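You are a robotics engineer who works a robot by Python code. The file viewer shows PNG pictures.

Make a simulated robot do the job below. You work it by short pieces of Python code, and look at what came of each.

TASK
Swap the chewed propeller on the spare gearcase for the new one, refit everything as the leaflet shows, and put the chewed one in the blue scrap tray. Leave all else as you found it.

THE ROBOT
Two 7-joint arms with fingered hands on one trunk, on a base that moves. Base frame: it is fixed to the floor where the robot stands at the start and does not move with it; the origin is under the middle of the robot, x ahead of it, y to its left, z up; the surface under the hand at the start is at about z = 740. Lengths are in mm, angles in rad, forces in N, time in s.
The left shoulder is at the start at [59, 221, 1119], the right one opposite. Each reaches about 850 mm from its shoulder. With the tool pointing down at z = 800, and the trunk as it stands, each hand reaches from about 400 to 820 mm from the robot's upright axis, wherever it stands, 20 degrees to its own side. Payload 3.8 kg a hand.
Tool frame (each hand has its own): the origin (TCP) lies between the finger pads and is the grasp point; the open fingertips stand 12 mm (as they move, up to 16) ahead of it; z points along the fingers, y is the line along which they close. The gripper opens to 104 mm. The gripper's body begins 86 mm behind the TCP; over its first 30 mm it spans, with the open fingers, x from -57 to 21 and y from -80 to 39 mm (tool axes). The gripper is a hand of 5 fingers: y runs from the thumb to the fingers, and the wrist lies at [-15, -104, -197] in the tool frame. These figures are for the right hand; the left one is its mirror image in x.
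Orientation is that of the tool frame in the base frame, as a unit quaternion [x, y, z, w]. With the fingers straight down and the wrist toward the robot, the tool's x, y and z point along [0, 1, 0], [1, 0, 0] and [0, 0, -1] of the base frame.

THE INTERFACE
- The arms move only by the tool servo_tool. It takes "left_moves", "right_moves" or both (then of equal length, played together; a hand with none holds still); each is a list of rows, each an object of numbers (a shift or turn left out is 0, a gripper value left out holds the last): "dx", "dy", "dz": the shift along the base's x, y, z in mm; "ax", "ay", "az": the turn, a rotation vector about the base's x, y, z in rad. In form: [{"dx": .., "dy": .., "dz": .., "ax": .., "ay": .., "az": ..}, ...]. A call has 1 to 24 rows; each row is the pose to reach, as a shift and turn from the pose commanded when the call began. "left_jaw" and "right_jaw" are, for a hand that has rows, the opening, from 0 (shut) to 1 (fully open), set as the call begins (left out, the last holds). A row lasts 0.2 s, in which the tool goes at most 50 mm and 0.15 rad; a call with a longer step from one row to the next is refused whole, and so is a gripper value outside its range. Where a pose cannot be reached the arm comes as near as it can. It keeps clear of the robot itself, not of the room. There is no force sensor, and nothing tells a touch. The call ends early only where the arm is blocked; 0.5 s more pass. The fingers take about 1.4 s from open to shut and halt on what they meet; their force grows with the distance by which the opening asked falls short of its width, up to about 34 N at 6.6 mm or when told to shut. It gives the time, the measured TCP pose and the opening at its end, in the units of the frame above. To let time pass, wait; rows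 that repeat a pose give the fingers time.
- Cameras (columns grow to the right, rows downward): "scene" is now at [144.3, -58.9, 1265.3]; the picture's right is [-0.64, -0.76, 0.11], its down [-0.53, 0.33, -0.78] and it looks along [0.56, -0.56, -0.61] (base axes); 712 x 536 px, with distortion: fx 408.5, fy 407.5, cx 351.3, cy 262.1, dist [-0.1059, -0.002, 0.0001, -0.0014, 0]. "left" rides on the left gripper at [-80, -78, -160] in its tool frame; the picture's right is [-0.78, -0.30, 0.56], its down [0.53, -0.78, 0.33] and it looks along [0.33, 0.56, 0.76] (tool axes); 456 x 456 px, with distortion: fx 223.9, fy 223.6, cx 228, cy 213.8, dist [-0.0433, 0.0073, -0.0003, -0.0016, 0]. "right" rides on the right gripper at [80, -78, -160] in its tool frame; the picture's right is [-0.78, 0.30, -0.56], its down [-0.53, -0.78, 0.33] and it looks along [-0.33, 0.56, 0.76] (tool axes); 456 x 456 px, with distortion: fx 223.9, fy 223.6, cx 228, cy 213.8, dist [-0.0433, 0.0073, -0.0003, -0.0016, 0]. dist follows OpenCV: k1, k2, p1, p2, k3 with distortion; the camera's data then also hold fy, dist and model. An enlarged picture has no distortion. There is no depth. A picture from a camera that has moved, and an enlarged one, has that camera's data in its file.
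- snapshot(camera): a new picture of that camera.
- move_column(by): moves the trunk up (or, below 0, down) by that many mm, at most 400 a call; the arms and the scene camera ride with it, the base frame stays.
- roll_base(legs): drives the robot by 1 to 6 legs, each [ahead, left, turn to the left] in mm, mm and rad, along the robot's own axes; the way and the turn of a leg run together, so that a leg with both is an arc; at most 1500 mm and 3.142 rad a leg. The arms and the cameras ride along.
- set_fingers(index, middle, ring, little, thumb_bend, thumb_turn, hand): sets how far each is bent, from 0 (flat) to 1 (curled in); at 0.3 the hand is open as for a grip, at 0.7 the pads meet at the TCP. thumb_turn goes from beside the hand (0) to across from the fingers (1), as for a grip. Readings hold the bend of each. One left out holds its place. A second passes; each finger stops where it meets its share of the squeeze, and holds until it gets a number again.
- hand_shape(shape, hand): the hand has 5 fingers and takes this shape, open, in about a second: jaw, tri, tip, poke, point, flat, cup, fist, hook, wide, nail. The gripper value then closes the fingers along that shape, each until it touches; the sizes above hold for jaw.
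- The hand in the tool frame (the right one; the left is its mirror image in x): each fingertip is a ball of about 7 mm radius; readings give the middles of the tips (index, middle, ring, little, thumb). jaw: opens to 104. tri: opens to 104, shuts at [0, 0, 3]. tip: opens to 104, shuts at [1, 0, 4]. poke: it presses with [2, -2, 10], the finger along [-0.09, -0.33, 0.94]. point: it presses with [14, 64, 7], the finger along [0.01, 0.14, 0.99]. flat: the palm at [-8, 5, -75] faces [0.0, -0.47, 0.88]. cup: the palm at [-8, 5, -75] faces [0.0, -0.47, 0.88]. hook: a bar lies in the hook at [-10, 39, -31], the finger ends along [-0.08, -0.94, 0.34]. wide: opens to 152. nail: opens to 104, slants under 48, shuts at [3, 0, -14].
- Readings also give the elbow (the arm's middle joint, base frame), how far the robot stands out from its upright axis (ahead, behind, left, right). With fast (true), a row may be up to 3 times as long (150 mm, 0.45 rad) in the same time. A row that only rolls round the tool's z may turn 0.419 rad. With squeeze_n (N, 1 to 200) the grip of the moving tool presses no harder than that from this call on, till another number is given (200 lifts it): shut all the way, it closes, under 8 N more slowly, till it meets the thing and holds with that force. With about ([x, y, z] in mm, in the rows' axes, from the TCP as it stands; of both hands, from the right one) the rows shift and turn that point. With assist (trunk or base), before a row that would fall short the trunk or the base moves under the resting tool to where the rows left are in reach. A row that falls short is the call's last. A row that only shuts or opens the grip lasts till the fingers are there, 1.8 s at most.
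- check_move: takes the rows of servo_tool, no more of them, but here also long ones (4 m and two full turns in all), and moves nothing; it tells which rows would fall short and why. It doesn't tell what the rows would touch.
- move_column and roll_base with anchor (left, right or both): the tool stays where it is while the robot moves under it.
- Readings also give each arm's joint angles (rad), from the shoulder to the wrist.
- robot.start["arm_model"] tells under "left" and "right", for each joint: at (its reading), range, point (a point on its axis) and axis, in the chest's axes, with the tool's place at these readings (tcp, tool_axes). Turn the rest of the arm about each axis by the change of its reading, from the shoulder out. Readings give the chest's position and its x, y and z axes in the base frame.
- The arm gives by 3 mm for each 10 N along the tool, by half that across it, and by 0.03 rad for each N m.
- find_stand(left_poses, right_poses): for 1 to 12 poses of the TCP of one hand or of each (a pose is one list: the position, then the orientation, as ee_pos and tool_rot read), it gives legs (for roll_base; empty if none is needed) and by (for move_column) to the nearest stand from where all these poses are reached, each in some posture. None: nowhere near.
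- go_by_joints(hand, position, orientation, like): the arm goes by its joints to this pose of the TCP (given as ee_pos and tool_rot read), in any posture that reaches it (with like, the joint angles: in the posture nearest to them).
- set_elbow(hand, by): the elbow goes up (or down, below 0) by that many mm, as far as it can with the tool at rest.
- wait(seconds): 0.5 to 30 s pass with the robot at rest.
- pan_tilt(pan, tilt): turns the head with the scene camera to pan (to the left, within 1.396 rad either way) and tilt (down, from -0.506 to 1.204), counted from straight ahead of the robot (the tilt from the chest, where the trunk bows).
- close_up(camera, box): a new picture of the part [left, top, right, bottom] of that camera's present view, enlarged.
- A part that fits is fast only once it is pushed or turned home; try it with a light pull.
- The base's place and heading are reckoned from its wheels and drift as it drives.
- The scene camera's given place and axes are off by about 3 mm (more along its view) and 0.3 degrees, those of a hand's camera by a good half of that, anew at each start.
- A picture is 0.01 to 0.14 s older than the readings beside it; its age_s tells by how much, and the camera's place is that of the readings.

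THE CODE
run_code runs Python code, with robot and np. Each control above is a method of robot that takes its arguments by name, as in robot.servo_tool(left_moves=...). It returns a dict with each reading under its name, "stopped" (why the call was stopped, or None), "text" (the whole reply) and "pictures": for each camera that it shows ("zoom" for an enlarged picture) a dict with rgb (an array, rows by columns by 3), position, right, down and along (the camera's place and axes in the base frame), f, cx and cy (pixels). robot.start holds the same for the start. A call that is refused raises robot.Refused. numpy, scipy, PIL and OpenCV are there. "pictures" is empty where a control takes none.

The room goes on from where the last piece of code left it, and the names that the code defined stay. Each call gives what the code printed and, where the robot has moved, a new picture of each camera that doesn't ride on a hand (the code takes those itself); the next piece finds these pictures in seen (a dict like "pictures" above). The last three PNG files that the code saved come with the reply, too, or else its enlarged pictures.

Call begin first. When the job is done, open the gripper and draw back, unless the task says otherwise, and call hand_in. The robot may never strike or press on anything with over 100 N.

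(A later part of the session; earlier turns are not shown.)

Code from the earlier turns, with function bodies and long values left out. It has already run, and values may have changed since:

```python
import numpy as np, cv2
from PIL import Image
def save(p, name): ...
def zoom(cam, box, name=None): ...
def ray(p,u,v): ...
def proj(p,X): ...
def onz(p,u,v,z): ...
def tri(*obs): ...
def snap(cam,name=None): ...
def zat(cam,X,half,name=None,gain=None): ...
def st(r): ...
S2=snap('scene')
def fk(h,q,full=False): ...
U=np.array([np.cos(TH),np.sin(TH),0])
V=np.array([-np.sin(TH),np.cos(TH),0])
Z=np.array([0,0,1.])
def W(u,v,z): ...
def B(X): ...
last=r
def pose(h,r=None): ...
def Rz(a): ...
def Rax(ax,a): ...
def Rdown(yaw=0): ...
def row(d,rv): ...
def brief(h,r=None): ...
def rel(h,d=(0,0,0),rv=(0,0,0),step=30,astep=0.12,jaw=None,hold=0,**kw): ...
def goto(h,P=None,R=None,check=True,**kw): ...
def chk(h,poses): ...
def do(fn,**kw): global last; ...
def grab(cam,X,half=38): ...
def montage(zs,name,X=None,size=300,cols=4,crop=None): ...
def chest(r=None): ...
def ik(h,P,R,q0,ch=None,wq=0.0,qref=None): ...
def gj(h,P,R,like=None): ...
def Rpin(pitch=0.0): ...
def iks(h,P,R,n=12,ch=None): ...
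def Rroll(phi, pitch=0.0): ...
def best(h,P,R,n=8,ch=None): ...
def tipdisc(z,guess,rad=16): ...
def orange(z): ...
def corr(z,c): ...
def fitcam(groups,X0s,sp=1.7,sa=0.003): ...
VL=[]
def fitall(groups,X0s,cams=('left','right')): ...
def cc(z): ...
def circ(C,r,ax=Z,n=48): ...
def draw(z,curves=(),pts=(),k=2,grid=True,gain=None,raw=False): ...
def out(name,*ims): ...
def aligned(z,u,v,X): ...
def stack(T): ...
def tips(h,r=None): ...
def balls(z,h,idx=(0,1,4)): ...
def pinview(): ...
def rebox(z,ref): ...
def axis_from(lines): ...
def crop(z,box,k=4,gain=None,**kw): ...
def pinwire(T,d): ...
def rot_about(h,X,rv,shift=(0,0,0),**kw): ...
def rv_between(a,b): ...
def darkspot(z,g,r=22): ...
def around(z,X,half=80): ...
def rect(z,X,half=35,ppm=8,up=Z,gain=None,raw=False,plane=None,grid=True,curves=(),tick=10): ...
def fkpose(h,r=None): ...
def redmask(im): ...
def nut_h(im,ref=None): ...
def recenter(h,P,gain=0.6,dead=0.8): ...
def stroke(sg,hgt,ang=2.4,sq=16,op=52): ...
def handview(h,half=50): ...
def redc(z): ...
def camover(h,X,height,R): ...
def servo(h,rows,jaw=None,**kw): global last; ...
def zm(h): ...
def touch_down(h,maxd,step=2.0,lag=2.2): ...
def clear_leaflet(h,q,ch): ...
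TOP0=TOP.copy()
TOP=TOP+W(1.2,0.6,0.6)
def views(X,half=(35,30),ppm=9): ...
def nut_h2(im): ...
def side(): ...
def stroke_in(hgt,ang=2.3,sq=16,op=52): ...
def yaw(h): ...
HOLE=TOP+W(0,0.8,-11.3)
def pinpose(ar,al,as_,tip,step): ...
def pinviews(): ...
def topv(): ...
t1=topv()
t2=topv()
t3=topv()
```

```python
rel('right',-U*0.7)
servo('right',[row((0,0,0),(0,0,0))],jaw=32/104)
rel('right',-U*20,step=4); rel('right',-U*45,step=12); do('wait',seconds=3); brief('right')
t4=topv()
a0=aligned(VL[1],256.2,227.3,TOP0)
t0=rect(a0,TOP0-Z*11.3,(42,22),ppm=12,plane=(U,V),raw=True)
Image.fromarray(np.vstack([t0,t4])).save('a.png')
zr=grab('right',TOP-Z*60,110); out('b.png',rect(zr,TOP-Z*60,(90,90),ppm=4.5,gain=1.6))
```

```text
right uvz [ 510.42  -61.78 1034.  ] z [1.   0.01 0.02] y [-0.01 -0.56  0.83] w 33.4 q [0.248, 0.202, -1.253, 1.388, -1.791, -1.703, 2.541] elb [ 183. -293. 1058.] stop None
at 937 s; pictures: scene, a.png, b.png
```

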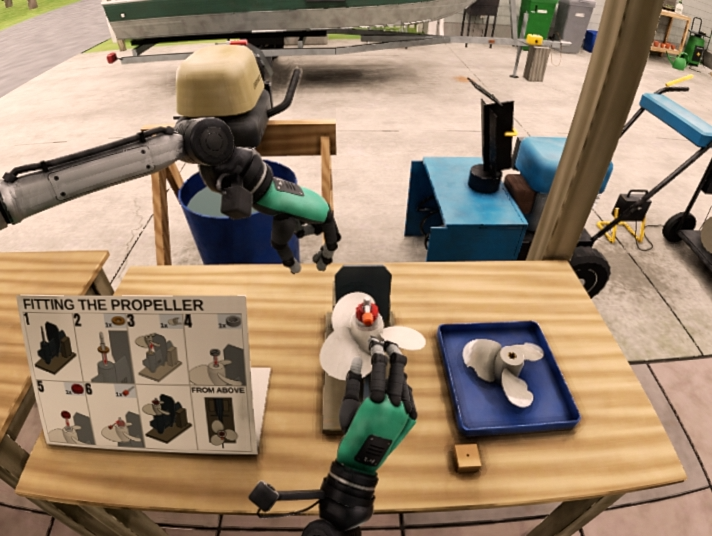

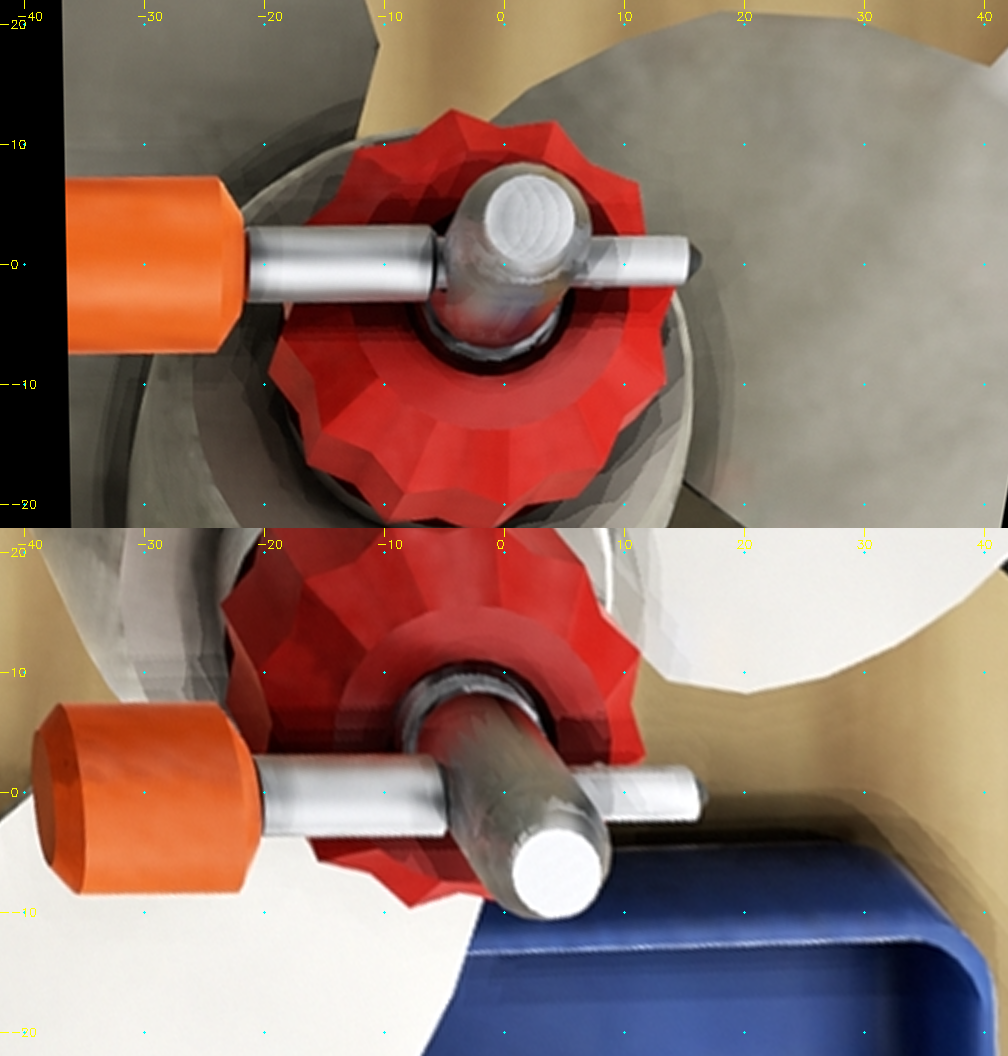

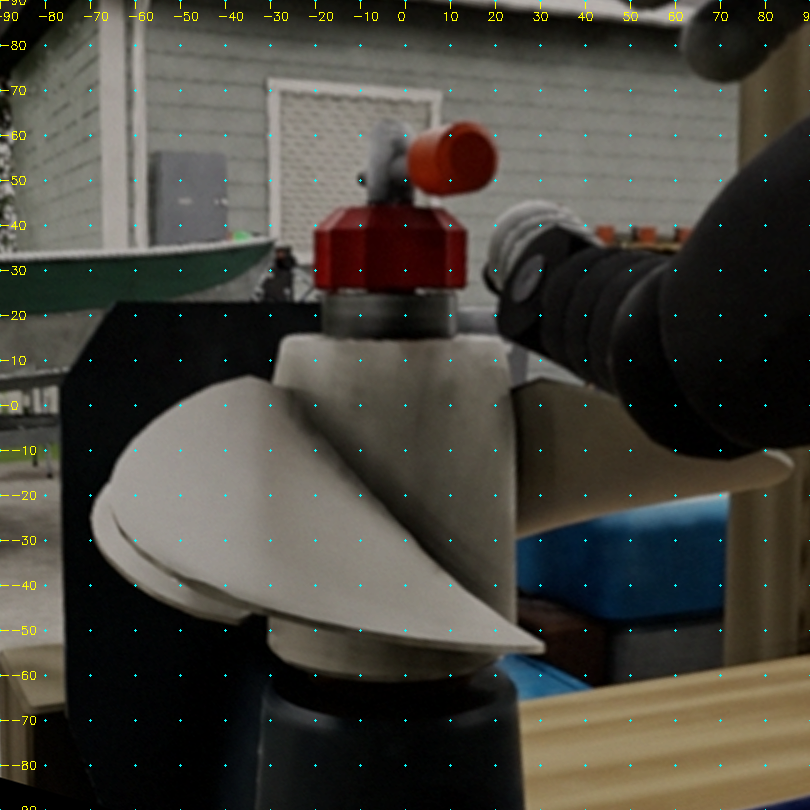

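```python
goto('right',W(490,-170,1080),Rroll(0.3,0.6),astep=0.14)
goto('right',W(500,-330,1180),Rdown(0.4),astep=0.14,jaw=1.0); brief('right')
goto('left',W(620,60,1170),None); goto('left',W(520,200,1200),Rdown(-0.4),jaw=1.0); brief('left')
do('roll_base',legs=[[-85,40,-0.015]]); st(last)
do('pan_tilt',pan=0.0,tilt=0.68); do('wait',seconds=5)
S=snap('scene'); S['cam']='scene'
zs=grab('scene',TOP-Z*80,75); out('a.png',draw(zs,k=1.3,grid=False))
S2['cam']='scene'
out('b.png',rect(S2,W(680,-100,740),(480,300),ppm=0.75,plane=(-V,U),tick=100),rect(S,W(680,-100,740),(480,300),ppm=0.75,plane=(-V,U),tick=100))
```

```text
NOTE: ['right hand out of reach, approached as far as the arm can: row 2 (row 2: joint 4 at its end (1 is at the shoulder); short by 5.0 mm and 0.035 rad)']
right uvz [ 493.64 -202.15 1099.1 ] z [ 0.7   0.06 -0.71] y [ 0.71 -0.17  0.69] w 95.0 q [0.126, 1.079, -0.906, 2.51, -0.723, -1.257, 1.672] elb [ 141. -507. 1182.] stop short
left uvz [ 519.78  197.93 1200.  ] z [-0. -0. -1.] y [ 0.92 -0.39  0.  ] w 97.4 q [1.714, 1.415, -1.525, 2.196, 1.44, -1.107, 0.435] elb [ 180.  468. 1352.] stop None
t 944.5 stopped None
left [496.6, 50.1, 1198.1] [0.926, 0.376, -0.002, -0.002] w 97.4 q [1.714, 1.415, -1.525, 2.199, 1.436, -1.108, 0.436] elb [281.6, 429.3, 1349.6]
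right [317.4, -308.8, 1096.1] [0.805, 0.453, 0.259, 0.281] w 96.9 q [0.124, 1.077, -0.909, 2.505, -0.73, -1.257, 1.674] elb [-129.1, -453.8, 1186.1]
base [9.8, -1.6, -0.405] chest [-14.5, 2.9, 1338.9] [-408.0, 49.0]
at 953 s; pictures: scene, a.png, b.png
```

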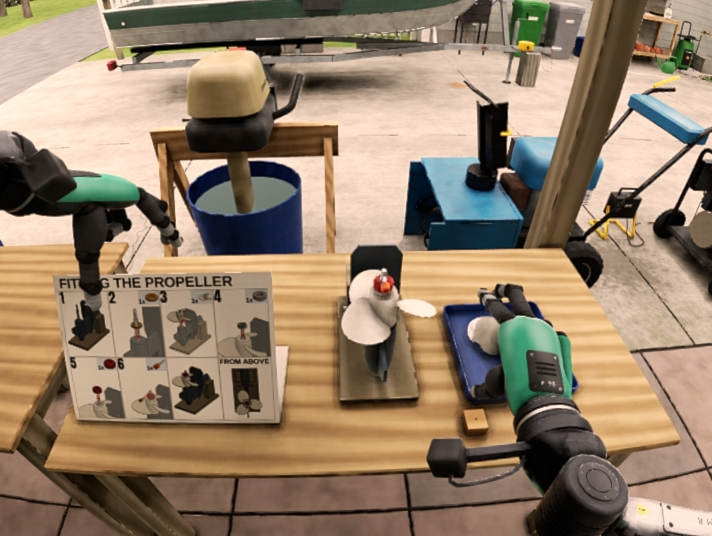

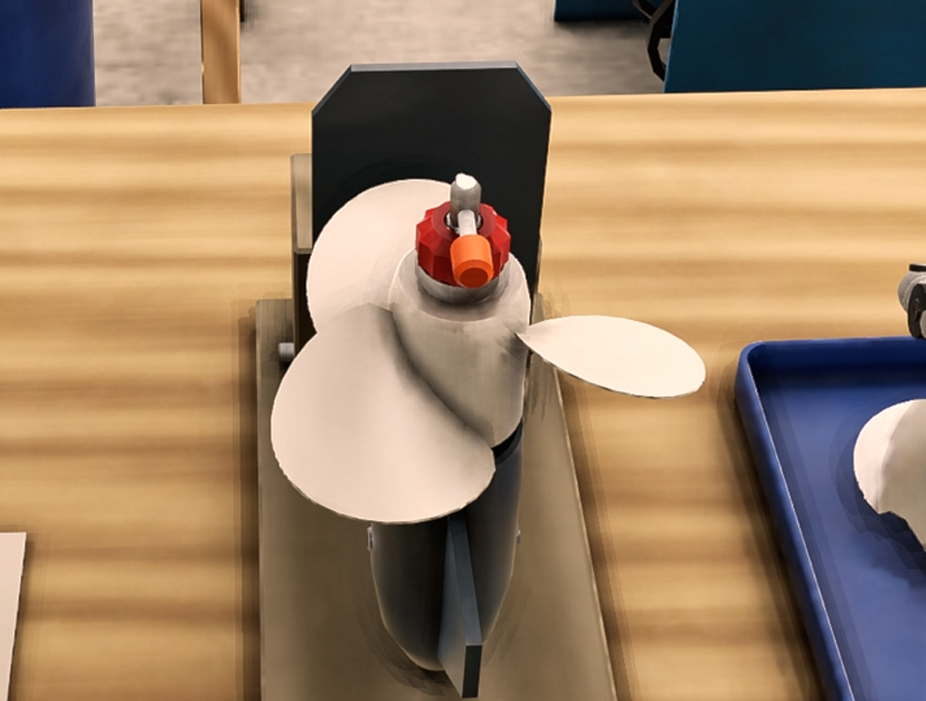

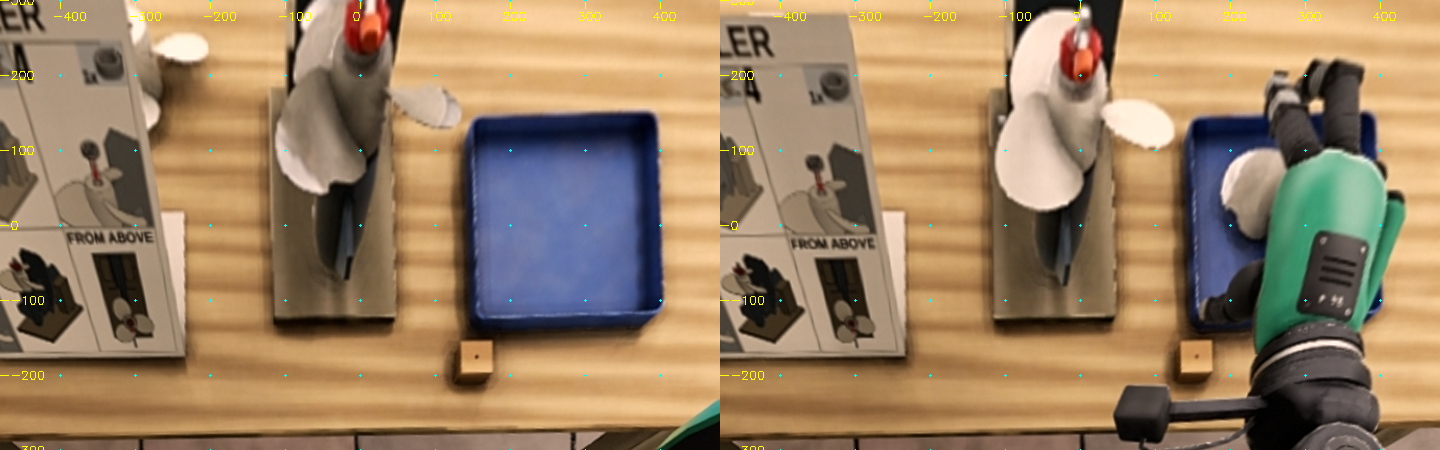

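```python
rel('right',W(70,-90,30)); goto('right',W(480,-460,1190),Rdown(0.4)); brief('right')
zs=grab('scene',W(664,-300,800),120); out('a.png',draw(zs,k=1.2,grid=False))
```

```text
right uvz [ 481.37 -457.32 1191.2 ] z [ 0. -0. -1.] y [ 0.92  0.39 -0.  ] w 96.9 q [-0.354, 2.519, -0.356, 1.6, 0.274, 0.628, 1.861] elb [ 123. -402. 1545.] stop None
at 960 s; pictures: scene, a.png
```

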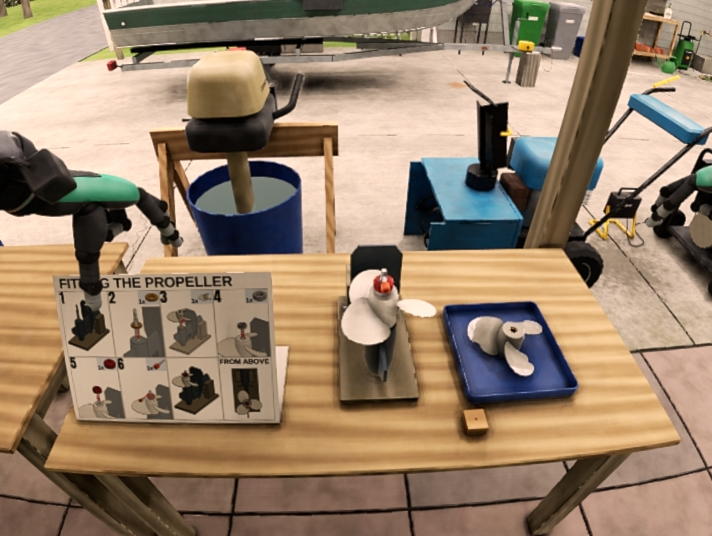

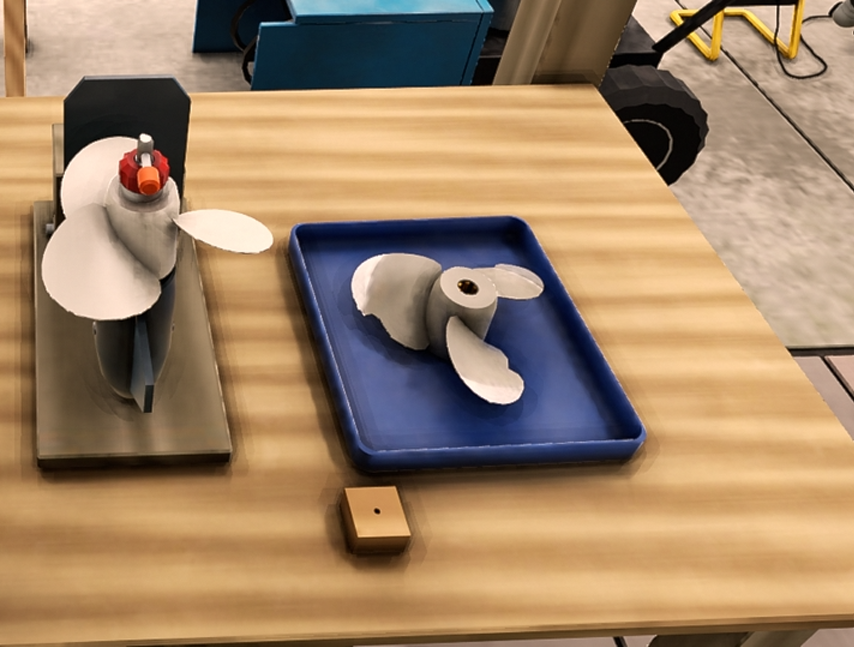

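Request:
hand_in()

```text
Handed in.
```

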